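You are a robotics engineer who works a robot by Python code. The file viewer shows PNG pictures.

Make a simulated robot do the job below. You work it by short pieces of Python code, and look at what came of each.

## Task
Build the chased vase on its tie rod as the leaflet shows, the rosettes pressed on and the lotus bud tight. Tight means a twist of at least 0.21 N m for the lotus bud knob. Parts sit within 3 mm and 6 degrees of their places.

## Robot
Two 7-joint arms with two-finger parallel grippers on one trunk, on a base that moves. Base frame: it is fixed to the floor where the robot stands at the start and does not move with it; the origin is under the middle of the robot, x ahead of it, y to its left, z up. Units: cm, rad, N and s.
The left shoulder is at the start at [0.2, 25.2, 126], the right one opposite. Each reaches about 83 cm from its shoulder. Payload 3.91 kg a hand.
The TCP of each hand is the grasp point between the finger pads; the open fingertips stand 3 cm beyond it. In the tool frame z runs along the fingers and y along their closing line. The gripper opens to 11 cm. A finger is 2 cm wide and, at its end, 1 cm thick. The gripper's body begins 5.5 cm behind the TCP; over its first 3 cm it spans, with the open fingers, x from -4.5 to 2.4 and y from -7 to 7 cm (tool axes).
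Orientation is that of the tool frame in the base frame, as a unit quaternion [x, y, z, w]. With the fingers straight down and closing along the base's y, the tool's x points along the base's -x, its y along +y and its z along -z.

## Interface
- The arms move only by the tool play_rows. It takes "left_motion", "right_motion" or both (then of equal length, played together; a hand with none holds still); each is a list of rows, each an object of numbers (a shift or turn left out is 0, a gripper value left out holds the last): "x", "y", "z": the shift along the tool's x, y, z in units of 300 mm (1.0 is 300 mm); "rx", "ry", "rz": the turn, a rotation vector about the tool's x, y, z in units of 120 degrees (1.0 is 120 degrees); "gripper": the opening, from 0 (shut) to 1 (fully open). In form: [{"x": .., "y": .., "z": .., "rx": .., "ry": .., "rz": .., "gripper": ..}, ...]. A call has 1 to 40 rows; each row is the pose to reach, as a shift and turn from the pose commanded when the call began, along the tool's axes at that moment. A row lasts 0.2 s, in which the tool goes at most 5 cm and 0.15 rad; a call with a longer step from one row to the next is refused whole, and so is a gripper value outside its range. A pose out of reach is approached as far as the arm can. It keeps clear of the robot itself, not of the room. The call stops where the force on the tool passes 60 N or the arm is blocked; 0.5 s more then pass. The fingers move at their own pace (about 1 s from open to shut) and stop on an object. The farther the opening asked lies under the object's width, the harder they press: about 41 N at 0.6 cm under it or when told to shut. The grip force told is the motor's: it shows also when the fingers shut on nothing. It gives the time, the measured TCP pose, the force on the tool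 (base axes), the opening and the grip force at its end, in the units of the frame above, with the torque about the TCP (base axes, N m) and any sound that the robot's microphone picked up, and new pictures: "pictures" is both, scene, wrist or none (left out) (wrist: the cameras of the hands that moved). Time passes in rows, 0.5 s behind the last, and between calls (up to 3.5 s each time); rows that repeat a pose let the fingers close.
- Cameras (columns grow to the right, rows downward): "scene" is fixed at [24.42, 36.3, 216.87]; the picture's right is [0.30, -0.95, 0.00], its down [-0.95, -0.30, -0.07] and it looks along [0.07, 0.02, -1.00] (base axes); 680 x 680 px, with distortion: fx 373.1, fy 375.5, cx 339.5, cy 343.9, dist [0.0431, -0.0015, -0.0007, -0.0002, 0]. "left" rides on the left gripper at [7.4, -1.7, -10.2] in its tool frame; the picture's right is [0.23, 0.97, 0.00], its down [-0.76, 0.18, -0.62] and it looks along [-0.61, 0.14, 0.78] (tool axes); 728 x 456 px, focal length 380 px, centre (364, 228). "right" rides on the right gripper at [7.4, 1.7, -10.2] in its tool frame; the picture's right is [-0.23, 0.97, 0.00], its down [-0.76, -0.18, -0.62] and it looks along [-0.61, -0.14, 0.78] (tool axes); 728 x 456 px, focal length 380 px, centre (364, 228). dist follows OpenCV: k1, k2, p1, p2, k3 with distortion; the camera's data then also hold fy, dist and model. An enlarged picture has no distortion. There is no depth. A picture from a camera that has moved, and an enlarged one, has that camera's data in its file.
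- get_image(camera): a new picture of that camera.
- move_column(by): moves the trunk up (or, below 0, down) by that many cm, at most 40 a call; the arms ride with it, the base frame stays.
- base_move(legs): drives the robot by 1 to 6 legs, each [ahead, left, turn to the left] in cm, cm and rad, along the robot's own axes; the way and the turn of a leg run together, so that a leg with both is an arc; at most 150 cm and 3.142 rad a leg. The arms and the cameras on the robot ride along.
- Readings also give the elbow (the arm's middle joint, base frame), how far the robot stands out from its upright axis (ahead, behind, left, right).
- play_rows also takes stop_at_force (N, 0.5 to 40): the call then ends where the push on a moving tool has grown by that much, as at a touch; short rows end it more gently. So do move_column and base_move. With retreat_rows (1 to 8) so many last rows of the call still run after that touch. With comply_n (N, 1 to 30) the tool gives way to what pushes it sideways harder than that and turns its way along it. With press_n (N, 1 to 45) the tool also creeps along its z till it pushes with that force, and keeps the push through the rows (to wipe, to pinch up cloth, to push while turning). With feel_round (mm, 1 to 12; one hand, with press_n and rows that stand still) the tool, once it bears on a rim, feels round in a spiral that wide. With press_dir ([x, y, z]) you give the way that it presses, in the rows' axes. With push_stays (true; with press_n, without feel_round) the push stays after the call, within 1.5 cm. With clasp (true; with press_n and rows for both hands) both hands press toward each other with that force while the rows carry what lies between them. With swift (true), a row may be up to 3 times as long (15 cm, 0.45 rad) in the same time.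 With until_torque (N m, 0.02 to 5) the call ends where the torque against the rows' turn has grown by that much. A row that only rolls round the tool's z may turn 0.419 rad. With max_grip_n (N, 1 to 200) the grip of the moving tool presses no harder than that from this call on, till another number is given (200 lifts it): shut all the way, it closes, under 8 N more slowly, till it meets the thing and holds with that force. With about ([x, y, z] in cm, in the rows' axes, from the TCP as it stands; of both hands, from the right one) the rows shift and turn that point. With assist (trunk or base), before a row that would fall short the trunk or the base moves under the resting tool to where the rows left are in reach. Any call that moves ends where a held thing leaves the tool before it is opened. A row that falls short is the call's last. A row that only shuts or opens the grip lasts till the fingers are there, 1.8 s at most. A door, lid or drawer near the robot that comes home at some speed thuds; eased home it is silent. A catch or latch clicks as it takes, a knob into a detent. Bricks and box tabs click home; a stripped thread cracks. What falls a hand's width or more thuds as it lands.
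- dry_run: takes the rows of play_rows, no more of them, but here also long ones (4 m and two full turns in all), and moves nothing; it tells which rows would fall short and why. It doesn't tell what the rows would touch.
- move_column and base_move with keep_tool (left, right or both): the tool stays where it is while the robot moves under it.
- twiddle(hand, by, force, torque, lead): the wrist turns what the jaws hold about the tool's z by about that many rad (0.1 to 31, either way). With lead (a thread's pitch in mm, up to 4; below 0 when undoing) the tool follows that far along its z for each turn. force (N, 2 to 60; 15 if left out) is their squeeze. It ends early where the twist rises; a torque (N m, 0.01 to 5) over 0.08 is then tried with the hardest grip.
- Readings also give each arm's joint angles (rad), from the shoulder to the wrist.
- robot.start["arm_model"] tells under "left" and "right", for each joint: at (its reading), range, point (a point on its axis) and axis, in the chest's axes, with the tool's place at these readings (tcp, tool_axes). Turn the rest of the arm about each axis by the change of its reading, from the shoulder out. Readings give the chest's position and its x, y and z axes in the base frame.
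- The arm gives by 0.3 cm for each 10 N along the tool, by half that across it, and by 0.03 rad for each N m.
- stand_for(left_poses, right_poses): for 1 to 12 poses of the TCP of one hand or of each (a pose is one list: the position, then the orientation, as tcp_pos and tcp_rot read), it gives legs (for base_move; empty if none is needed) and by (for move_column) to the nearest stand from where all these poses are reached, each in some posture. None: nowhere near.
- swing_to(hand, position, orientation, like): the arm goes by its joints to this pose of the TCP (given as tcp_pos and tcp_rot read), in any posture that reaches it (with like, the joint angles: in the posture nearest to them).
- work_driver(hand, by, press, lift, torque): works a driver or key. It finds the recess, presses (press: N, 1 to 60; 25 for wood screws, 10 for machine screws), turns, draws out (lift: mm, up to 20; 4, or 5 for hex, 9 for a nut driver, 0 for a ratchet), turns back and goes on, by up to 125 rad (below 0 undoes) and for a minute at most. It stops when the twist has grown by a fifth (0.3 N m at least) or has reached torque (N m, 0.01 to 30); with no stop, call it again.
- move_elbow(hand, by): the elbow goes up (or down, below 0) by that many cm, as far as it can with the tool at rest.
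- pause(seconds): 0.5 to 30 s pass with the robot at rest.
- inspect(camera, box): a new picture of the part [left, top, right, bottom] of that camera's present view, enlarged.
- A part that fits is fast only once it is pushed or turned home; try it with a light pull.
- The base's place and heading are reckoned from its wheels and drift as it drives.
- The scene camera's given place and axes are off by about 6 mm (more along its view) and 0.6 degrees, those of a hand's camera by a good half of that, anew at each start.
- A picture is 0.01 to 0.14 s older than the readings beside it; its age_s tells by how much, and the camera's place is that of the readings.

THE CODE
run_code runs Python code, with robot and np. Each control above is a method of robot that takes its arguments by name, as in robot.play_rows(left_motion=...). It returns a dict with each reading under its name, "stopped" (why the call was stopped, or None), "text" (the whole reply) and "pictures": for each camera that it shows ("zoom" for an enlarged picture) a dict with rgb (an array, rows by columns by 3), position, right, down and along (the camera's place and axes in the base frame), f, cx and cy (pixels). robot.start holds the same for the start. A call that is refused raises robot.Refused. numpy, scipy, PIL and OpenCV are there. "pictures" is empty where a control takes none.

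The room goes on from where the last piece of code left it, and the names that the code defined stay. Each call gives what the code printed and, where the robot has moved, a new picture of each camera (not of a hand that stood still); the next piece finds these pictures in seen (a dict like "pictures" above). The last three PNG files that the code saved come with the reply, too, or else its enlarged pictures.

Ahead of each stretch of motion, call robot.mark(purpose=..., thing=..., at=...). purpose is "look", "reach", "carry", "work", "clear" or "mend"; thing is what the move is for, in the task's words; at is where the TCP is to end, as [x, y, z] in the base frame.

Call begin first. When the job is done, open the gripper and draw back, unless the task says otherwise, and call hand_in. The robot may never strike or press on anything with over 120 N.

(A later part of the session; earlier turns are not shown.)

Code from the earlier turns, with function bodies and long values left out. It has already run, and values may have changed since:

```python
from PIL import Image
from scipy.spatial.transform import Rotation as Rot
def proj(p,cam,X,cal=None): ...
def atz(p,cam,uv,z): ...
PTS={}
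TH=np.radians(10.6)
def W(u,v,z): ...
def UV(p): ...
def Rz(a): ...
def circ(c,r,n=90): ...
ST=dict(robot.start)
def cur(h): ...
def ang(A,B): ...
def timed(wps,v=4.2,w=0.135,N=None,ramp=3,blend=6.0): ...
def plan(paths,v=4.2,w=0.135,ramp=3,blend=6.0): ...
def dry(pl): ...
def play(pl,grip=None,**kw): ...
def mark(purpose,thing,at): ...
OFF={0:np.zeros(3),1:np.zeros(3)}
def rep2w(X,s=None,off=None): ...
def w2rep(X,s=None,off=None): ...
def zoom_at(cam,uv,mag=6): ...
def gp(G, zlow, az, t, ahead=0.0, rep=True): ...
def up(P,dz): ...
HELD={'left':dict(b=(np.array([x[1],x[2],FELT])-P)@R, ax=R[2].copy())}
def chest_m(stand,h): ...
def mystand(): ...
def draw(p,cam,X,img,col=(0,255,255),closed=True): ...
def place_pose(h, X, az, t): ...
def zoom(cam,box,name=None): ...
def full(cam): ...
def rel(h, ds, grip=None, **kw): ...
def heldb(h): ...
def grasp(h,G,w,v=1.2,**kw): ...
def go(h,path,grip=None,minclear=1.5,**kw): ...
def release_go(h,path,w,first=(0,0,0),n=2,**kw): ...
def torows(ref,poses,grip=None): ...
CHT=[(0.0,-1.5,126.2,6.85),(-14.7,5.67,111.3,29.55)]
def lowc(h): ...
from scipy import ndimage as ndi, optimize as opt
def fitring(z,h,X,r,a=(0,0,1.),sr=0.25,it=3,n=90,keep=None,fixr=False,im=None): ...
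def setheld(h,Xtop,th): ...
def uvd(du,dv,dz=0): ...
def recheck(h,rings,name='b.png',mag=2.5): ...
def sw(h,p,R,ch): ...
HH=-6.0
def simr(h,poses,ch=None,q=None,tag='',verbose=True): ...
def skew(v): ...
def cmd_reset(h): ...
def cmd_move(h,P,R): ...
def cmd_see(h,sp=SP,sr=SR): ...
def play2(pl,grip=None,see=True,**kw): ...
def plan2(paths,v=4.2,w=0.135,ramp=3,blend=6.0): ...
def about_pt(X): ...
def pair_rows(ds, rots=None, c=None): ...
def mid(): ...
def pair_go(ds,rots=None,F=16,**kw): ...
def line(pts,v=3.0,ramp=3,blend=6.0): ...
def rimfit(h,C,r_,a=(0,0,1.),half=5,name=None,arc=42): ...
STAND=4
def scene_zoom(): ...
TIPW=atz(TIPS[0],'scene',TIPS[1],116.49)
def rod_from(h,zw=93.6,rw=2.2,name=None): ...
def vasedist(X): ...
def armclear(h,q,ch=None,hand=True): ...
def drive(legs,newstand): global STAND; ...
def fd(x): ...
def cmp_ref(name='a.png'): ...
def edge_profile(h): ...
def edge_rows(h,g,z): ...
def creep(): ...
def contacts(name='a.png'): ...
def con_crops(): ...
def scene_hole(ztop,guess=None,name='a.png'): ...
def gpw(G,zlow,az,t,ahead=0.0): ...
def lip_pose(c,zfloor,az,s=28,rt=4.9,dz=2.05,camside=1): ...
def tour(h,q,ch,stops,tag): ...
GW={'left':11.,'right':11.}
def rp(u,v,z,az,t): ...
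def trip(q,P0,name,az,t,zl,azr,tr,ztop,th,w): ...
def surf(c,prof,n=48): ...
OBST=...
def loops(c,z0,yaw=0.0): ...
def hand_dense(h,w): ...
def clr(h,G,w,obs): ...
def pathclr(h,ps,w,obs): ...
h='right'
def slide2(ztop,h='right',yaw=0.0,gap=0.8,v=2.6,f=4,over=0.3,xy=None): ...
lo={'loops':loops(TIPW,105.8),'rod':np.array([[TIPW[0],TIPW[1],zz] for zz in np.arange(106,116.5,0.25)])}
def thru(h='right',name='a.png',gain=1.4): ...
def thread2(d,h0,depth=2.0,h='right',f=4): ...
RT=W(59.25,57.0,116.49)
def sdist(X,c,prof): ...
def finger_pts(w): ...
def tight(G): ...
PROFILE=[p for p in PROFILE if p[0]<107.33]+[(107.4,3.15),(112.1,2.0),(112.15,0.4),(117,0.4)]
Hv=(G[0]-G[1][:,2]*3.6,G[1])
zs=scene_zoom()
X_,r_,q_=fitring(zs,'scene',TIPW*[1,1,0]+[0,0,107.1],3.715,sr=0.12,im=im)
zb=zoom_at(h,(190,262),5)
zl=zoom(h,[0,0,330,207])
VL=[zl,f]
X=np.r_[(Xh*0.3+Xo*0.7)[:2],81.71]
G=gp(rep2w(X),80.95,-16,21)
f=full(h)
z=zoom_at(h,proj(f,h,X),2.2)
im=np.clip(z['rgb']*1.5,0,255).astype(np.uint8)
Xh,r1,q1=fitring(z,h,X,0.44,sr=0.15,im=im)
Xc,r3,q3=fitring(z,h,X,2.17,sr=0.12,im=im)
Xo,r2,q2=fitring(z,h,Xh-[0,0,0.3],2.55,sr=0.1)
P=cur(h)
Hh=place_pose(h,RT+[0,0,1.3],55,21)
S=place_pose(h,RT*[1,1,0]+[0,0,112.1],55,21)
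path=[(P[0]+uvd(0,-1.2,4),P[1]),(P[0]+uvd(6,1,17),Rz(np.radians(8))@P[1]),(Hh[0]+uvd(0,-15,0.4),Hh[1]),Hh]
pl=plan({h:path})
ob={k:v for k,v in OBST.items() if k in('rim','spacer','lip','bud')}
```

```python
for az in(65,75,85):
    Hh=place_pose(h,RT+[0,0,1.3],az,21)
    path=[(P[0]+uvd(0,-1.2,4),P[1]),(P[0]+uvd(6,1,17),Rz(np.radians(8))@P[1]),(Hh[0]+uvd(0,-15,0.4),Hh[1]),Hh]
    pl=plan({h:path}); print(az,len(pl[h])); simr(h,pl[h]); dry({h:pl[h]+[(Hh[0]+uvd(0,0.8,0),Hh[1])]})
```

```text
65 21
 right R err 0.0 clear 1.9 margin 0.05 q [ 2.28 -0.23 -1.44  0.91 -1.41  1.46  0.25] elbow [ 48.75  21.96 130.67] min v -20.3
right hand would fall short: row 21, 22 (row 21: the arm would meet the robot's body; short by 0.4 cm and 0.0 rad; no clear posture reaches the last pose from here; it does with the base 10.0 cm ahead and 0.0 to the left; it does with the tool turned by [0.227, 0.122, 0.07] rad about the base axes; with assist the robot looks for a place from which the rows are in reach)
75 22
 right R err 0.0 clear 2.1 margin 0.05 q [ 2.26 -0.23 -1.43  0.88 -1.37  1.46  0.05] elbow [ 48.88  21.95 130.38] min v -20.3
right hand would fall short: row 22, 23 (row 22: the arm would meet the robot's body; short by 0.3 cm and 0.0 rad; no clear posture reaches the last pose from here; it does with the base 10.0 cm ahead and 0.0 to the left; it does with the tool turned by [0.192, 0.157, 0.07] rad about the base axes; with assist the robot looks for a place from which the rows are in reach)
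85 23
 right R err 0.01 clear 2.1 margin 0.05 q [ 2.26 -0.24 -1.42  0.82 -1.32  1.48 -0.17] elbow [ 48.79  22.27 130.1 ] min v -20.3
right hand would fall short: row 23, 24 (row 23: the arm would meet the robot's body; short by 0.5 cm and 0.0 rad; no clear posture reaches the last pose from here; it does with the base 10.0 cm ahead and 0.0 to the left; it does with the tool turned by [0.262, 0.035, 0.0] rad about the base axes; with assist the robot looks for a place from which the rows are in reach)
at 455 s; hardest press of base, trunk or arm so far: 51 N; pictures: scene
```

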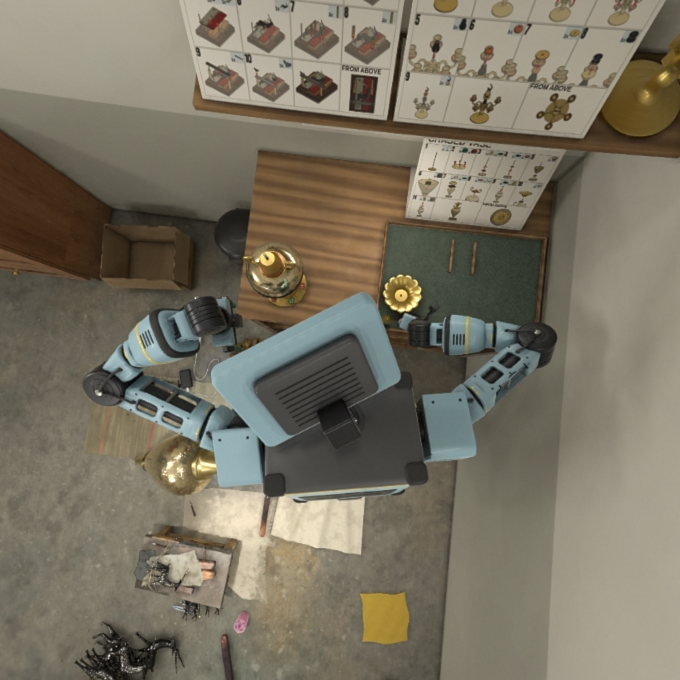

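```python
print(CHT,HH,ST['trunk travel left'] if 'trunk travel left' in ST else [k for k in ST if 'trunk' in k or 'chest' in k])
print([ (k,ST[k]) for k in ST if 'trunk' in k or 'chest' in k])
def r2(G): return (w2rep(G[0]),Rz(-OFF[STAND][2])@G[1])
qR0=np.array(ST['right_joint angles']); qL0=np.array(ST['left_joint angles']); ms=mystand()
def sim_all(hh,ms=ms):
    ch=chest_m(ms,hh); print('--- hh',hh,ms)
    q=qR0.copy(); Hh=place_pose('right',RT+[0,0,1.3],65,21)
    Lp=r2(lip_pose(PTS['lip'],80.8,90)); Lr=r2(lip_pose(TIPW,117.9,90))
    Sp=gp(PTS['spacer'],81.6,60,28); Sr=gp(TIPW,118.7,60,28)
    stops=[('small',[(P[0]+uvd(0,-1.2,4),P[1]),(P[0]+uvd(6,1,17),P[1]),(Hh[0]+uvd(0,-15,0.4),Hh[1]),Hh]),
     ('lip pick',[(Hh[0]+uvd(0,-15,3),Hh[1]),(Lp[0]+uvd(0,-2,15),Lp[1]),(Lp[0]-Lp[1][:,2]*5,Lp[1]),Lp]),
     ('lip rod',[up(Lp,8),(Lr[0]+uvd(0,-18,0),Lr[1]),Lr]),
     ('spacer pick',[(Lr[0]+uvd(0,-10,0),Lr[1]),up(Sp,15),Sp]),
     ('spacer rod',[up(Sp,15),(Sr[0]+uvd(0,-15,0),Sr[1]),Sr])]
    P0=P
    for name,wps in stops:
        q=simr('right',timed([P0]+wps),ch=ch,q=q,tag=f'{name:12s}'); P0=wps[-1]
    q=qL0.copy(); Bp=gp(PTS['bud'],82.6,90,0.01,ahead=1.0); Br=gp(TIPW,119.6,90,0.01,ahead=1.0); P0=cur('left')
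    for name,wps in [('bud pick',[(w2rep(W(44,36,106)),Bp[1]),up(Bp,8),Bp]),('bud rod',[up(Bp,8),(w2rep(W(46,36,116)),Bp[1]),up(Br,1),Br])]:
        q=simr('left',timed([P0]+wps),ch=ch,q=q,tag=f'{name:12s}'); P0=wps[-1]
for hh in(-6,-1,3): sim_all(hh)
```

```text
[(0.0, -1.5, 126.2, 6.85), (-14.7, 5.67, 111.3, 29.55), (-6.0, 3.31, 120.2, 20.29)] -6.0 ['trunk travel left (down, up)', 'chest position', 'chest axes', 'hardest press of base, trunk or arm so far']
[('trunk travel left (down, up)', [-45.2, 6.2]), ('chest position', [9.14, 31.95, 120.1]), ('chest axes', [[0.8657, 0.3612, -0.3465], [-0.3851, 0.9229, 0.0], [0.3198, 0.1334, 0.938]]), ('hardest press of base, trunk or arm so far', '51 N')]
--- hh -6 (np.float64(11.896879926519095), np.float64(29.15914347188523), np.float64(12.031832907667518))
small        right R err 0.01 clear 1.9 margin 0.05 q [ 2.27 -0.22 -1.43  0.94 -1.43  1.47  0.27] elbow [ 49.23  21.86 130.58] min v -20.1
lip pick     right R err 0.01 clear 2.0 margin 0.2 q [ 1.18  1.24 -1.45  1.58 -0.44  0.83 -0.35] elbow [ 38.62 -22.11 110.53] min v -25.0
lip rod      right R err 0.01 clear 5.8 margin 0.44 q [ 2.13  0.39 -1.52  1.67 -1.25  0.6   1.44] elbow [ 54.8    2.46 126.24] min v -23.9
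spacer pick  right R err 1.19 clear 6.4 margin 0.02 q [ 1.32  1.28 -1.63  2.36 -2.37  0.81  0.43] elbow [ 38.61 -22.62 112.31] min v -23.8
spacer rod   right R err 0.8 clear 2.5 margin 0.0 q [ 2.15 -0.16 -1.24  1.13 -1.71  1.49  0.46] elbow [ 51.2   20.1  127.66] min v -23.9
bud pick     left R err 0.01 clear 5.5 margin 0.07 q [ 1.72 -0.33 -1.84  1.27  1.45 -1.32 -0.13] elbow [ 43.67  47.97 112.61] min v 48.0
bud rod      left R err 0.01 clear 4.3 margin 0.08 q [ 2.4   0.53 -1.63  1.42  1.96 -1.81 -0.84] elbow [ 35.11  74.41 133.23] min v 48.1
--- hh -1 (np.float64(11.896879926519095), np.float64(29.15914347188523), np.float64(12.031832907667518))
small        right R err 0.01 clear 1.9 margin 0.14 q [ 2.   -0.26 -1.54  0.8  -1.41  1.37  0.15] elbow [ 45.5   22.38 133.41] min v -18.3
lip pick     right R err 0.01 clear 2.0 margin 0.17 q [ 0.96  1.04 -1.44  1.28 -0.42  0.92 -0.44] elbow [ 37.96 -18.86 111.64] min v -23.5
lip rod      right R err 0.01 clear 5.8 margin 0.6 q [ 1.9   0.35 -1.65  1.55 -1.06  0.51  1.17] elbow [ 51.33   2.93 130.26] min v -21.9
spacer pick  right R err 0.01 clear 6.4 margin 0.14 q [ 1.46  1.1  -2.09  2.13 -2.46  0.59  0.6 ] elbow [ 40.38 -19.64 118.78] min v -22.2
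spacer rod   right R err 0.0 clear 2.5 margin 0.14 q [ 2.07 -0.15 -1.64  1.04 -1.39  1.18  0.37] elbow [ 46.69  19.09 135.45] min v -22.1
bud pick     left R err 0.01 clear 6.7 margin 0.04 q [ 1.38 -0.36 -1.84  1.01  1.37 -1.28 -0.32] elbow [ 38.33  45.68 113.93] min v 45.7
bud rod      left R err 0.0 clear 4.3 margin 0.04 q [ 2.08  0.49 -1.62  1.33  1.84 -1.76 -0.91] elbow [ 33.51  72.9  135.19] min v 45.9
--- hh 3 (np.float64(11.896879926519095), np.float64(29.15914347188523), np.float64(12.031832907667518))
small        right R err 0.01 clear 1.9 margin 0.12 q [ 1.95 -0.28 -1.56  0.76 -1.4   1.35  0.12] elbow [ 44.61  22.64 133.93] min v -17.9
lip pick     right R err 0.01 clear 2.0 margin 0.15 q [ 0.92  1.   -1.44  1.2  -0.42  0.95 -0.46] elbow [ 37.79 -17.99 111.85] min v -23.0
lip rod      right R err 0.01 clear 5.8 margin 0.63 q [ 1.85  0.34 -1.67  1.52 -1.02  0.5   1.11] elbow [ 50.64   3.14 130.89] min v -21.4
spacer pick  right R err 0.01 clear 6.4 margin 0.18 q [ 1.42  1.07 -2.11  2.08 -2.46  0.56  0.61] elbow [ 40.33 -19.06 119.56] min v -21.7
spacer rod   right R err 0.0 clear 2.5 margin 0.18 q [ 2.02 -0.16 -1.66  1.01 -1.38  1.16  0.34] elbow [ 45.94  19.24 136.02] min v -21.6
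bud pick     left R err 0.01 clear 6.7 margin 0.02 q [ 1.32 -0.38 -1.84  0.94  1.36 -1.27 -0.37] elbow [ 37.13  44.95 114.31] min v 45.0
bud rod      left R err 0.0 clear 4.3 margin 0.03 q [ 2.01  0.48 -1.61  1.31  1.82 -1.75 -0.92] elbow [ 33.18  72.5  135.55] min v 45.2
at 455 s; hardest press of base, trunk or arm so far: 51 N; pictures: none, as the robot has not moved
```

```python
for az,t in((90,0.01),(60,0.01),(0,0.01),(-90,0.01),(-90,10),(-60,15)):
    Bp=gp(PTS['bud'],82.6,az,t,ahead=1.0); Br=gp(TIPW,119.6,az,t,ahead=1.0)
    ps=timed([cur('left'),(w2rep(W(44,36,106)),Bp[1]),up(Bp,8),Bp]); print(az,t,len(ps)); simr('left',ps); dry({'left':ps})
def pl7(G): return [float(a) for a in G[0]]+[float(a) for a in Rot.from_matrix(G[1]).as_quat()]
Bp=gp(PTS['bud'],82.6,90,0.01,ahead=1.0); Br=gp(TIPW,119.6,90,0.01,ahead=1.0)
s=robot.stand_for(left_poses=[pl7(Bp),pl7(up(Bp,8)),pl7(Br)]); print(s['text'])
s=robot.stand_for(right_poses=[pl7(Bp),pl7(up(Bp,8)),pl7(Br),pl7(gp(PTS['spacer'],81.6,60,28)),pl7(r2(lip_pose(PTS['lip'],80.8,90))),pl7(r2(lip_pose(TIPW,117.9,90)))]); print(s['text'])
```

```text
90 0.01 17
 left R err 0.01 clear 5.7 margin 0.08 q [ 1.73 -0.33 -1.84  1.27  1.45 -1.32 -0.13] elbow [ 43.42  47.91 112.59] min v 47.9
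every row is in reach
60 0.01 17
 left R err 0.01 clear 5.4 margin 0.08 q [ 1.71 -0.32 -1.82  1.27  1.43 -1.34 -0.66] elbow [ 43.35  48.01 112.16] min v 48.0
every row is in reach
0 0.01 24
 left R err 0.01 clear 5.3 margin 0.08 q [ 1.7  -0.32 -1.82  1.27  1.42 -1.34 -1.71] elbow [ 43.32  48.04 112.01] min v 48.0
every row is in reach
-90 0.01 32
 left R err 0.05 clear 10.0 margin 0.0 q [ 1.93 -0.4  -2.07  1.27  1.73 -1.1   3.  ] elbow [ 43.61  45.85 118.07] min v 45.5
left hand would fall short: row 27, 28, 29, 30, 31, 32 (row 27: the arm would meet the robot's body; short by 3.2 cm and 0.0 rad; another posture of the arm reaches the last pose; with assist the robot looks for a place from which the rows are in reach)
-90 10 32
 left R err 0.01 clear 9.9 margin 0.0 q [ 2.11 -0.4  -2.25  1.4   1.99 -0.71  2.94] elbow [ 43.54  46.29 123.19] min v 46.0
left hand would fall short: row 29, 30, 31, 32 (row 29: the arm would meet the robot's body; short by 2.0 cm and 0.0 rad; another posture of the arm reaches the last pose; with assist the robot looks for a place from which the rows are in reach)
-60 15 32
 left R err 0.01 clear 2.6 margin 0.11 q [ 1.68 -0.14 -1.8   1.54  1.19 -1.15 -2.6 ] elbow [ 43.7   53.78 110.78] min v 53.8
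every row is in reach
legs: [[0.0, -7.5, 0.0]]
by: 0.0
legs: [[-15.0, -7.5, 0.0], [0.0, 0.0, 1.047]]
by: 0.0
at 455 s; hardest press of base, trunk or arm so far: 51 N; pictures: scene
```

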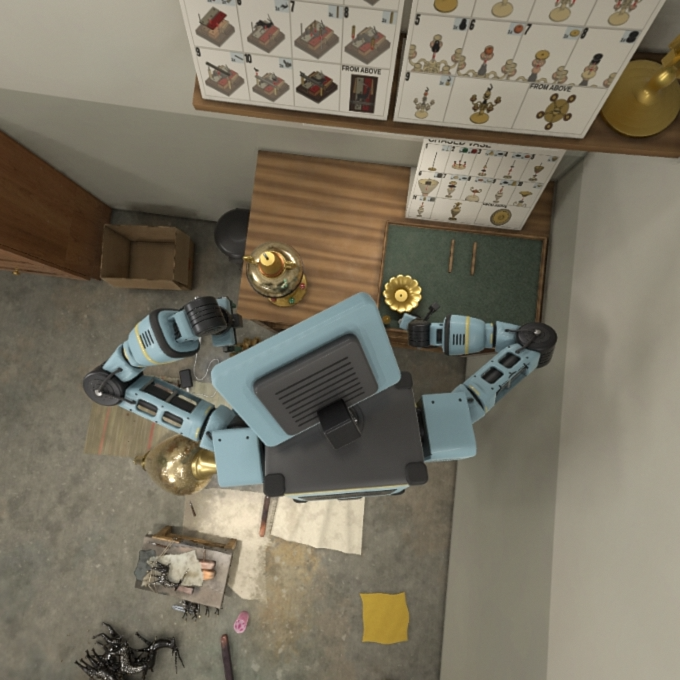

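```python
def as_if(G,hh,ms=ms):
    c0=chest_m(mystand(),HH); c1=chest_m(ms,hh); M=c0[1]@c1[1].T; return (c0[0]+M@(G[0]-c1[0]),M)
def asif(G,hh,ms=ms):
    p,M=as_if(G,hh,ms); return (p,M@G[1])
def short(t): return t[:150].replace('\n',' ')
def dr(h,wps):
    ps=timed([cur(h)]+wps); ps=ps if len(ps)<=40 else [ps[int(round(i))] for i in np.linspace(0,len(ps)-1,40)]
    return short(robot.dry_run(**{h+'_motion':torows(cur(h),ps)})['text'])
for hh in(-3,-1,0):
    for az in(55,70):
        Hh=place_pose('right',RT+[0,0,1.6]+uvd(0,0.8),az,21)
        print(hh,az,dr('right',[asif(g,hh) for g in[(P[0]+uvd(0,-1.2,9),P[1]),(P[0]+uvd(6,1,19),P[1]),(Hh[0]+uvd(0,-15,0.4),Hh[1]),Hh]]))
    Bp=gp(PTS['bud'],82.6,90,0.01,ahead=1.0); Br=gp(TIPW,119.6,90,0.01,ahead=1.0)
    print(hh,'bud',dr('left',[asif(g,hh) for g in[(w2rep(W(44,36,106)),Bp[1]),up(Bp,8),Bp,(Bp[0]+uvd(0,-0.6,0),Bp[1])]]))
```

```text
-3 55 right hand would fall short: row 20 (row 20: the arm would meet the robot's body; short by 1.0 cm and 0.0 rad; no clear posture reaches the last pose 
-3 70 right hand would fall short: row 21 (row 21: the arm would meet the robot's body; short by 0.7 cm and 0.0 rad; no clear posture reaches the last pose 
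-3 bud left hand would fall short: row 16, 17, 18 (row 16: the arm would meet the robot's body; short by 0.8 cm and 0.0 rad; the last pose is in reach with t
-1 55 right hand would fall short: row 20 (row 20: the arm would meet the robot's body; short by 1.0 cm and 0.0 rad; no clear posture reaches the last pose 
-1 70 right hand would fall short: row 22 (row 22: the arm would meet the robot's body; short by 0.8 cm and 0.0 rad; no clear posture reaches the last pose 
-1 bud left hand would fall short: row 17, 18, 19 (row 17: the arm would meet the robot's body; short by 3.3 cm and 0.0 rad; the last pose is in reach with t
0 55 right hand would fall short: row 20 (row 20: the arm would meet the robot's body; short by 1.0 cm and 0.0 rad; no clear posture reaches the last pose 
0 70 right hand would fall short: row 22 (row 22: the arm would meet the robot's body; short by 0.9 cm and 0.0 rad; no clear posture reaches the last pose 
0 bud left hand would fall short: row 16, 17, 18, 19 (row 16: the arm would meet the robot's body; short by 0.5 cm and 0.0 rad; the last pose is in reach wi
at 455 s; hardest press of base, trunk or arm so far: 51 N; pictures: scene
```

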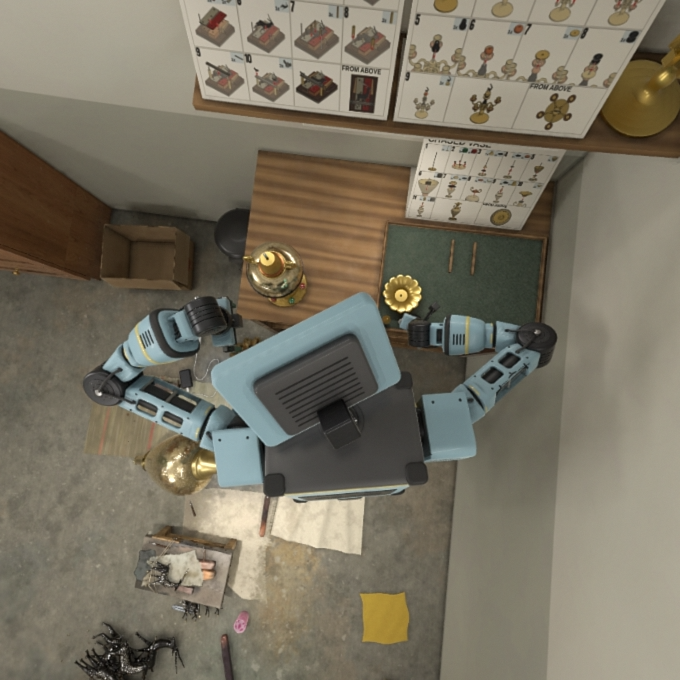

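```python
def leaned(h,X,az,t,dl):
    p,R=place_pose(h,X,az,t); k=Rz(np.radians(az)+TH)@[0,-1.,0]; R=Rot.from_rotvec(k*np.radians(dl)).as_matrix()@R
    return np.array(X)-R@HELD[h]['b'],R
for az in(65,75,85):
    for ex in(0.4,0.8):
        Hh=leaned('right',RT+[0,0,1.2]+uvd(0,ex),az,21,2.5)
        print(az,ex,np.degrees(np.arccos(-Hh[1][2,2])).round(1),dr('right',[(P[0]+uvd(0,-1.2,4),P[1]),(P[0]+uvd(6,1,17),Rz(np.radians(8))@P[1]),(Hh[0]+uvd(0,-15,0.4),Hh[1]),Hh]))
```

```text
65 0.4 23.2 every row is in reach
65 0.8 23.2 every row is in reach
75 0.4 23.2 every row is in reach
75 0.8 23.2 every row is in reach
85 0.4 23.2 every row is in reach
85 0.8 23.2 every row is in reach
at 455 s; hardest press of base, trunk or arm so far: 51 N; pictures: scene
```

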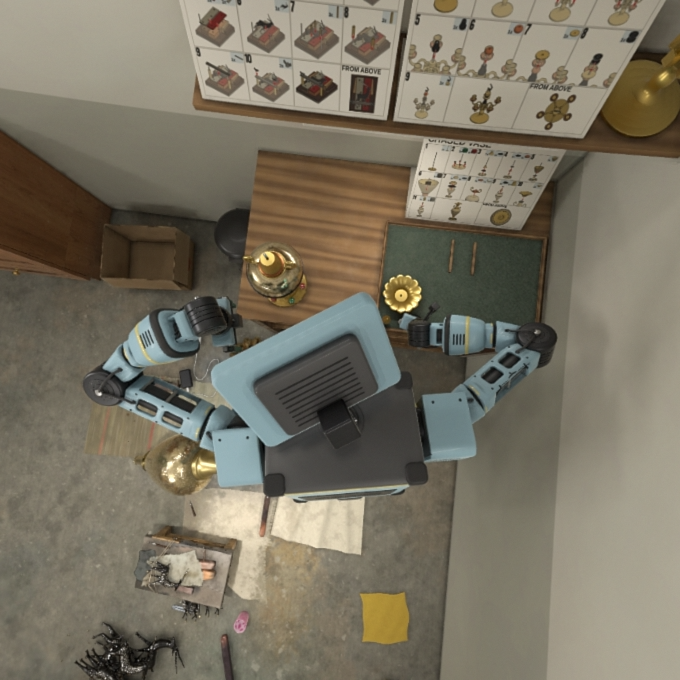

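```python
Hh=leaned(h,RT+[0,0,1.2],70,21,2.3)
path=[(P[0]+uvd(0,-1.2,4),P[1]),(P[0]+uvd(6,1,17),Rz(np.radians(8))@P[1]),(Hh[0]+uvd(0,-15,0.5),Hh[1]),Hh]
mark('carry','small black disc',Hh[0]-[0,0,5.6])
r=go(h,path)
o=recheck(h,[(0.92,0.445),(0.62,2.55)],mag=2)
z=thru(gain=1.8)
```

```text
right err 0.0 clear 2.0 end 2.1 margin 0.05 q [ 2.26 -0.19 -1.42  0.97 -1.42  1.42  0.19] elbow [ 49.59  20.81 130.25] min v -20.3 min z 113.6
every row is in reach
t 459.7 stopped: None
  right uvz [ 59.03  56.67 120.87] F [0.6, 0.3, -0.9] M [0.02, -0.01, 0.0] w 4.93 g 41.1 elbow [ 49.68  21.1  130.3 ] q [2.232, -0.19, -1.41, 0.981, -1.442, 1.431, 0.188]
  > right joints allow a turn about the tool's z of: [2.793, -3.142]
  > hardest press of base, trunk or arm so far: 51 N
  > stops so far: 3
ring 0.92 0.445 moved [0. 0. 0.] 0.462 1.0
ring 0.62 2.55 moved [0. 0. 0.] 2.529 0.94
off [-0.14 -0.09  1.17] tilt 2.03
at 460 s; hardest press of base, trunk or arm so far: 51 N; pictures: scene, right, b.png, a.png
```

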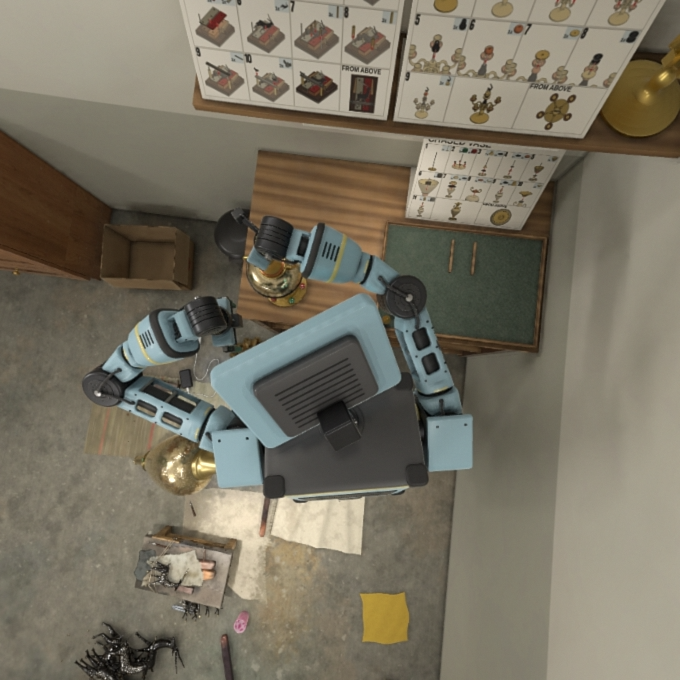

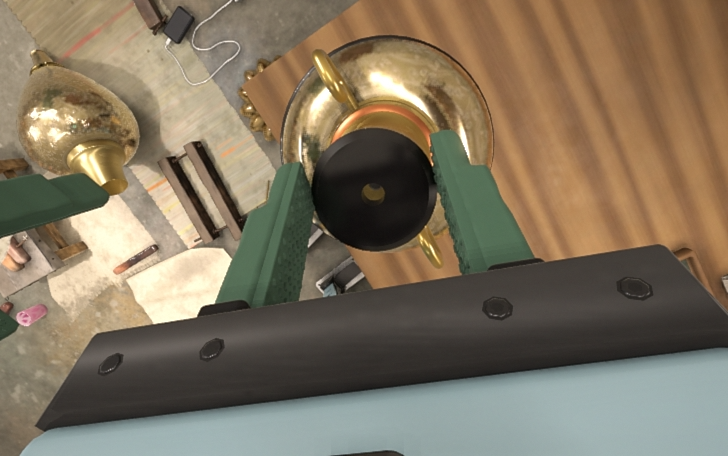

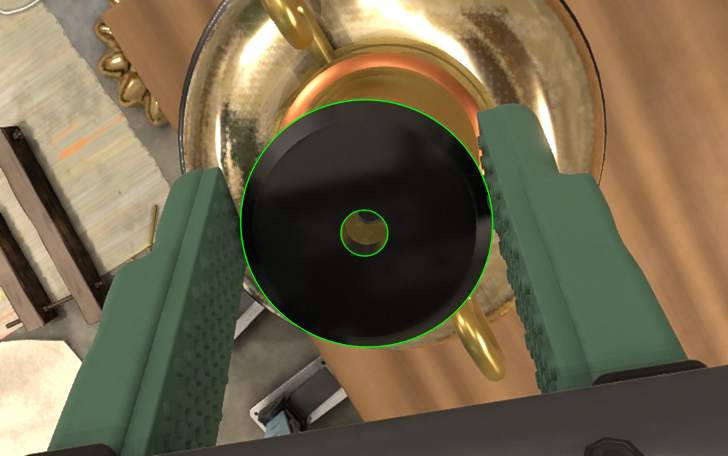

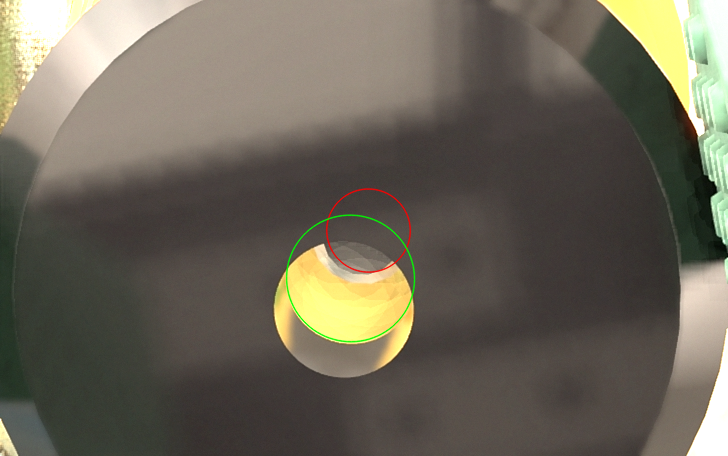

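```python
Xt=atz(z,h,(365,231),116.49); d=(Xt-heldb(h))*[1,1,0]; print(UV(Xt),UV(d))
r=thread2(d,1.17,depth=2.0)
```

```text
[ 59.23  57.01 116.49] [ 0.11  0.1  -0.  ]
t 462.2 stopped: stopped in row 8 (right hand): the force on the tool changed by as much as was asked; the commanded pose now lies on the row's line, as far along as the tool got
  right uvz [ 59.3   56.87 117.81] F [-0.7, -2.9, 0.0] M [-0.1, 0.0, -0.01] w 4.93 g 40.9 elbow [ 50.41  20.58 128.74] q [2.183, -0.178, -1.443, 1.028, -1.471, 1.388, 0.213]
  > right joints allow a turn about the tool's z of: [2.793, -3.142]
  > hardest press of base, trunk or arm so far: 51 N
  > stops so far: 3
  > stopped in row 8 (right hand): the force on the tool changed by as much as was asked; the commanded pose now lies on the row's line, as far along as the tool got
off [ 0.14  0.1  -1.89]
at 462 s; hardest press of base, trunk or arm so far: 51 N; pictures: scene, right
```

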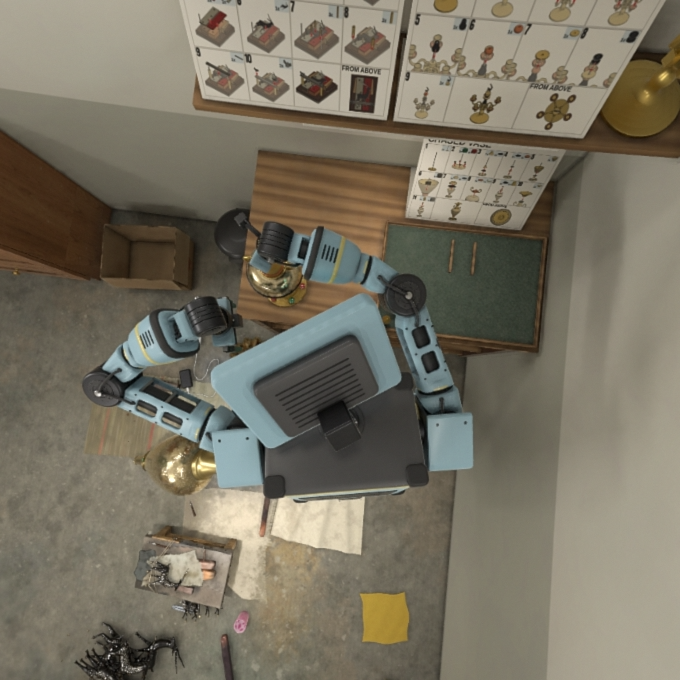

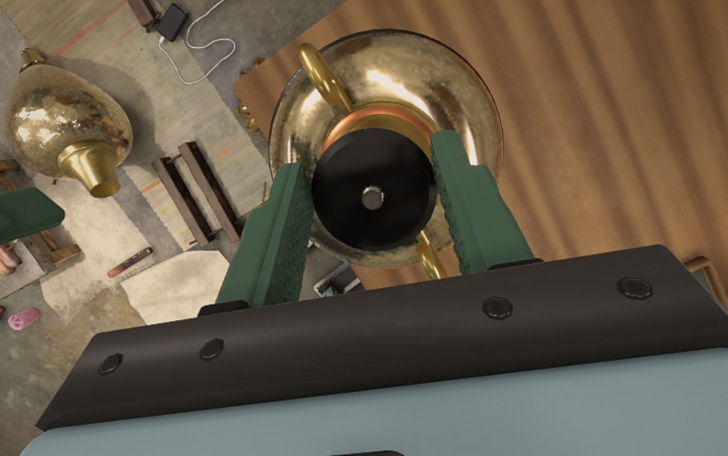

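```python
dl=uvd(-0.06,-0.11)
r=rel(h,[dl+[0,0,-k] for k in(0.4,1.0,1.6,2.0,2.3,2.55,2.8)],stop_at_force=5); print(UV(heldb(h)))
o=recheck(h,[(0.62,2.55)],mag=2)
```

```text
t 464.1 stopped: stopped in row 7 (right hand): the force on the tool changed by as much as was asked; the commanded pose now lies on the row's line, as far along as the tool got
  right uvz [ 59.3   56.89 115.78] F [-0.6, 0.3, 0.2] M [0.02, 0.01, -0.03] w 4.93 g 40.9 elbow [ 51.03  20.09 127.54] q [2.15, -0.161, -1.466, 1.077, -1.494, 1.351, 0.237]
  > right joints allow a turn about the tool's z of: [2.793, -3.142]
  > hardest press of base, trunk or arm so far: 51 N
  > stops so far: 3
  > stopped in row 7 (right hand): the force on the tool changed by as much as was asked; the commanded pose now lies on the row's line, as far along as the tool got
[ 59.38  57.14 112.57]
ring 0.62 2.55 moved [-0.01 -0.01 -0.  ] 2.538 0.89
off [ 0.13  0.14 -3.92] tilt 2.2
at 464 s; hardest press of base, trunk or arm so far: 51 N; pictures: scene, right, b.png
```

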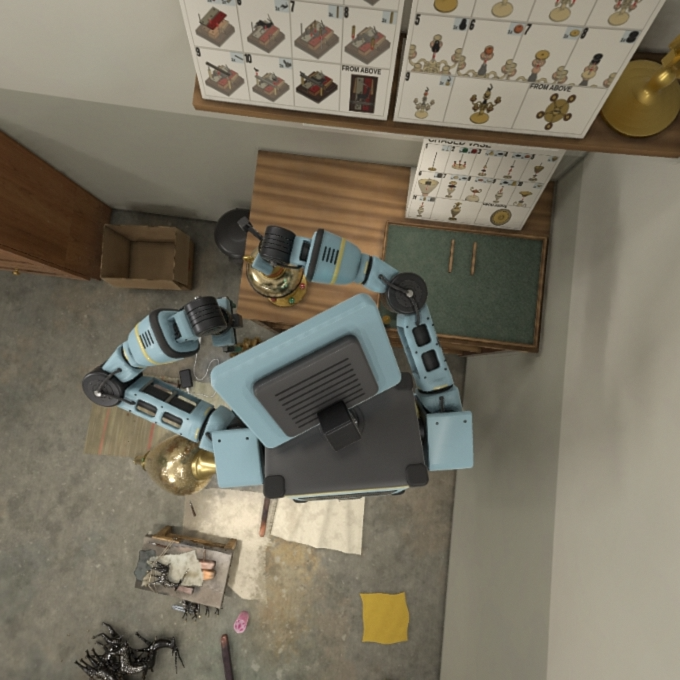

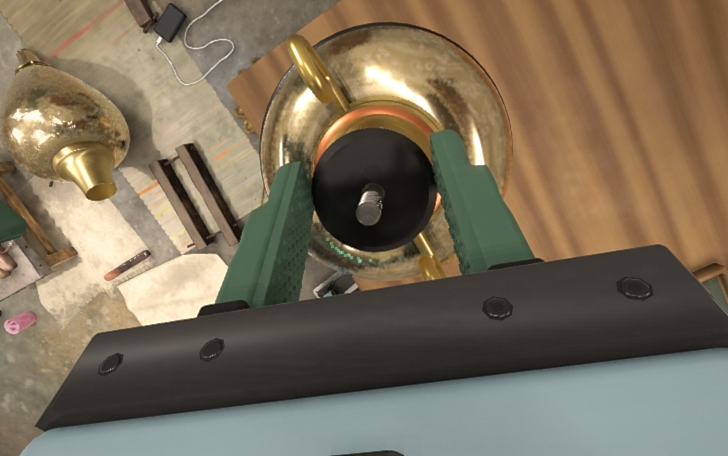

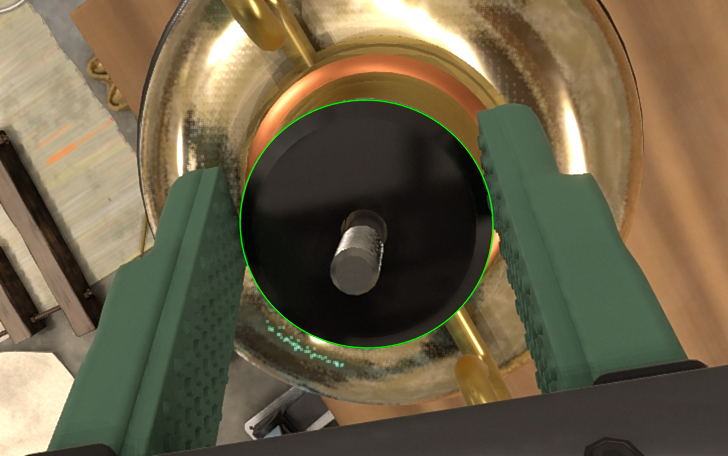

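```python
zl=VL[0]; cl=atz(zl,h,(368,71),81.13); print('centre',UV(cl),UV(w2rep(PTS['lip'])))
nt=[(585,163),(510,299),(393,371),(255,376),(118,301)]
def resn(x):
    out=[]
    for i,uv in enumerate(nt):
        a=x[2]-i*2*np.pi/13; X=np.r_[cl[:2],x[1]]+Rz(a+TH)@[x[0],0,0]; out+=list(proj(zl,h,X)-uv)
    return out
s=opt.least_squares(resn,[6.1,83.9,np.radians(-90)]); print(s.x[:2],np.degrees(s.x[2]),np.round(s.fun,1))
im=zl['rgb'].copy()
for rr,zz in((s.x[0],s.x[1]),(6.8,s.x[1]),(2.24,81.13)): draw(zl,h,circ(np.r_[cl[:2],zz],rr),im,(255,0,0))
Image.fromarray(im).resize((1456,912),Image.BICUBIC).save('a.png')
z=zoom('scene',[508,190,538,220]); Image.fromarray(np.clip(z['rgb']*1.3,0,255).astype(np.uint8)).save('b.png')
z=zoom('scene',[440,200,470,230]); Image.fromarray(np.clip(z['rgb']*1.3,0,255).astype(np.uint8)).save('c.png')
```

```text
centre [60.46 14.48 81.13] [60.56 14.58 81.13]
[ 5.9  84.35] -137.7640966281031 [ 0.7 -0.8  2.2  0.8  0.6  0.  -0.8 -5.  -1.8  1.4]
at 464 s; hardest press of base, trunk or arm so far: 51 N; pictures: a.png, b.png, c.png
```

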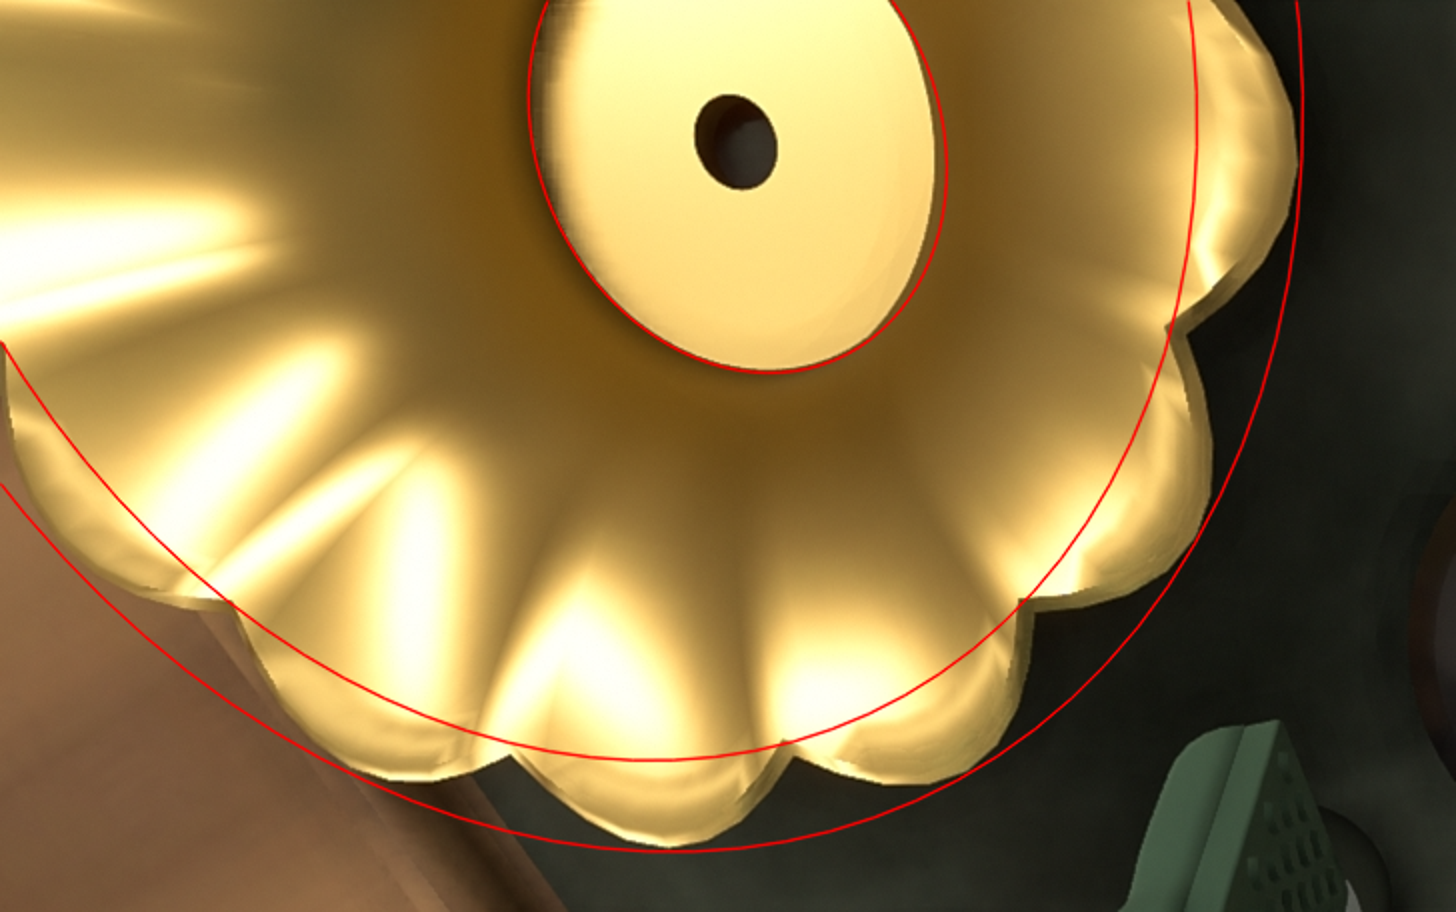

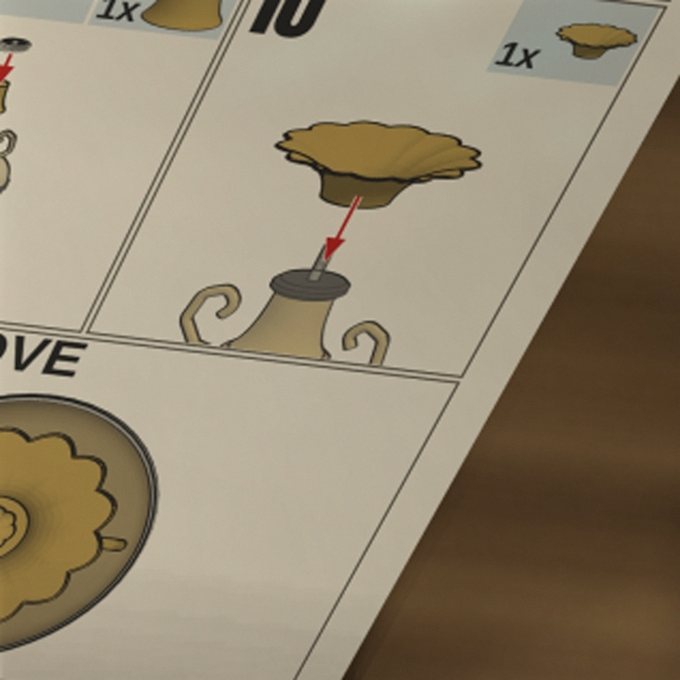

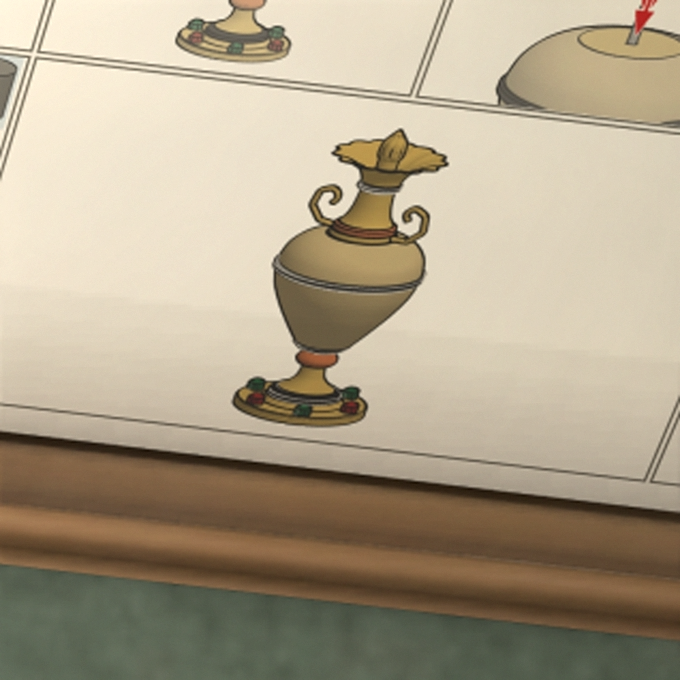

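```python
for N in(12,13,14):
    def resn(x):
        out=[]
        for i,uv in enumerate(nt):
            a=x[2]-i*2*np.pi/N; X=np.r_[cl[:2],x[1]]+Rz(a+TH)@[x[0],0,0]; out+=list(proj(zl,h,X)-uv)
        return out
    s=opt.least_squares(resn,[6.1,83.9,np.radians(-130)]); print(N,s.x[:2],np.degrees(s.x[2]).round(1),np.round(s.fun,1))
OBST['lip']=surf(PTS['lip'],[(80.8,2.4),(82.6,3.2),(83.5,4.9),(84.35,6.8)])
PROFILE=[p for p in PROFILE if p[0]<112.12]+[(112.35,2.55),(113.3,2.55),(113.35,0.4),(117,0.4)]
P=cur(h); Lp=r2(lip_pose(PTS['lip'],80.8,83.5,s=24,rt=4.8,dz=2.75)); Hv=(Lp[0]-Lp[1][:,2]*4,Lp[1])
Rm=Rot.from_matrix(P[1]).inv()*Rot.from_matrix(Lp[1]); Rmid=lambda f:(Rot.from_matrix(P[1])*Rot.from_rotvec(Rm.as_rotvec()*f)).as_matrix(); print(np.degrees(Rm.magnitude()))
path=[(P[0]-P[1][:,2]*6+uvd(0,-1),P[1]),(P[0]+uvd(0,-16,4),Rmid(0.2)),(Hv[0]+uvd(1,1,15),Rmid(0.85)),(Hv[0]+uvd(0,-1,4),Lp[1]),Hv]
GW[h]=6.0; ps=release_go(h,path,6.0); simr(h,ps)
felt={'felt':np.array([W(u,v,80.8) for u in np.arange(48,80,0.7) for v in np.arange(-25,20,0.7)])}
ob={k:v for k,v in OBST.items() if k in('rim','spacer','lip','bud')}; ob.update(felt)
print(len(ps),pathclr(h,ps[:10],6,lo),pathclr(h,ps[-10:],2.6,ob),pathclr(h,[Lp],2.6,ob))
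print([UV(p).round(0).tolist() for p,R in ps])
```

```text
12 [ 5.93 83.94] -134.8 [ 14.1 -16.   14.7  -2.1   4.9   0.2  -6.1 -12.5 -12.4 -23. ]
13 [ 5.9  84.35] -137.8 [ 0.7 -0.8  2.2  0.8  0.6  0.  -0.8 -5.  -1.8  1.4]
14 [ 5.87 84.71] -140.1 [-12.   10.9  -8.7   2.3  -2.7  -0.9   4.7   0.2   9.6  20.8]
89.33093886772487
 right err 0.01 clear 0.2 end 41.8 margin 0.24 q [ 1.09  1.36 -1.41  1.63 -0.24  0.81 -0.49] elbow [ 35.51 -24.17 112.84] min v -25.7 min z 117.2
every row is in reach
 right R err 0.01 clear 0.2 margin 0.24 q [ 1.12  1.36 -1.44  1.63 -0.23  0.81 -0.49] elbow [ 35.6  -24.15 112.96] min v -25.7
23 {'loops': 4.09, 'rod': 2.71} {'spacer': 10.0, 'bud': 13.33, 'lip': 2.23, 'rim': 7.49, 'felt': 2.41} {'spacer': 8.0, 'bud': 10.51, 'lip': 1.23, 'rim': 6.94, 'felt': 0.79}
[[59.0, 57.0, 116.0], [59.0, 57.0, 116.0], [59.0, 57.0, 116.0], [59.0, 56.0, 118.0], [59.0, 53.0, 120.0], [59.0, 49.0, 121.0], [59.0, 45.0, 120.0], [59.0, 41.0, 119.0], [59.0, 37.0, 118.0], [60.0, 34.0, 116.0], [60.0, 30.0, 114.0], [60.0, 26.0, 112.0], [60.0, 23.0, 111.0], [60.0, 19.0, 109.0], [60.0, 15.0, 107.0], [60.0, 12.0, 105.0], [60.0, 8.0, 103.0], [60.0, 5.0, 100.0], [60.0, 4.0, 96.0], [60.0, 3.0, 92.0], [59.0, 3.0, 89.0], [59.0, 3.0, 87.0], [59.0, 3.0, 86.0]]
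at 464 s; hardest press of base, trunk or arm so far: 51 N; pictures: scene
```

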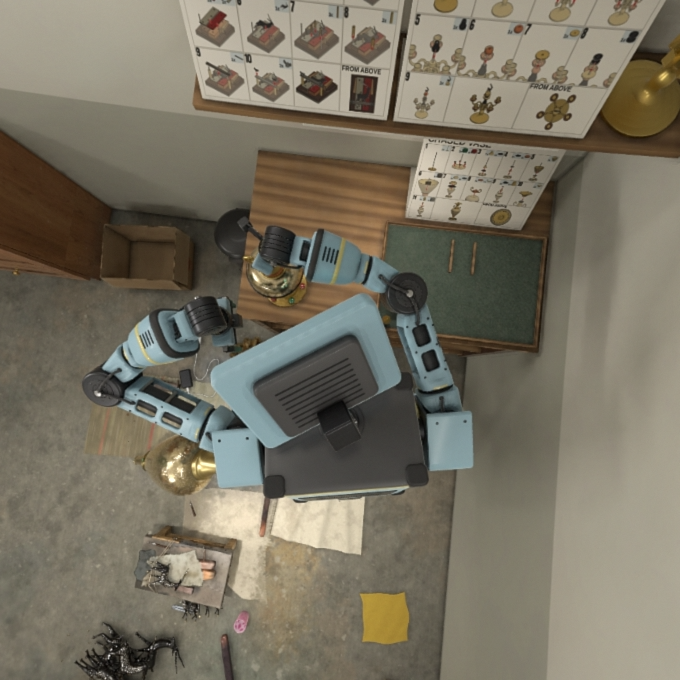

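```python
Lp=r2(lip_pose(PTS['lip'],80.8,83.5,s=26,rt=4.8,dz=2.75)); Hv=(Lp[0]-Lp[1][:,2]*4,Lp[1])
Rm=Rot.from_matrix(P[1]).inv()*Rot.from_matrix(Lp[1])
path=[(P[0]-P[1][:,2]*6+uvd(0,-1),P[1]),(P[0]+uvd(0,-16,4),Rmid(0.2)),(Hv[0]+uvd(1,1,15),Rmid(0.85)),(Hv[0]+uvd(0,-1,4),Lp[1]),Hv]
ps=release_go(h,path,6.0); k=8
mark('clear','small black disc',path[1][0])
r=play({h:ps},{h:[6.0]*k+[2.6]*(len(ps)-k)},pictures='wrist'); GW[h]=2.6
f=full(h); zh=zoom_at(h,proj(f,h,w2rep(PTS['lip']+[0,0,2])),2); Image.fromarray(zh['rgb']).resize((1456,912),Image.BICUBIC).save('a.png')
fs=full('scene'); zs=zoom_at('scene',proj(fs,'scene',PTS['lip']+[0,0,2]),12); Image.fromarray(zs['rgb']).save('b.png')
```

```text
right err 0.01 clear 0.2 end 41.6 margin 0.24 q [ 1.12  1.37 -1.43  1.66 -0.3   0.79 -0.43] elbow [ 35.46 -24.29 113.27] min v -25.8 min z 117.1
every row is in reach
t 469.4 stopped: None
  right uvz [59.06  3.51 86.4 ] F [0.5, -0.3, -0.4] M [0.03, -0.01, -0.01] w 2.65 g 0.1 elbow [ 35.21 -24.22 113.61] q [1.147, 1.377, -1.461, 1.676, -0.279, 0.78, -0.449]
  > right joints allow a turn about the tool's z of: [3.84, -2.618]
  > hardest press of base, trunk or arm so far: 51 N
  > stops so far: 3
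at 469 s; hardest press of base, trunk or arm so far: 51 N; pictures: scene, right, a.png, b.png
```

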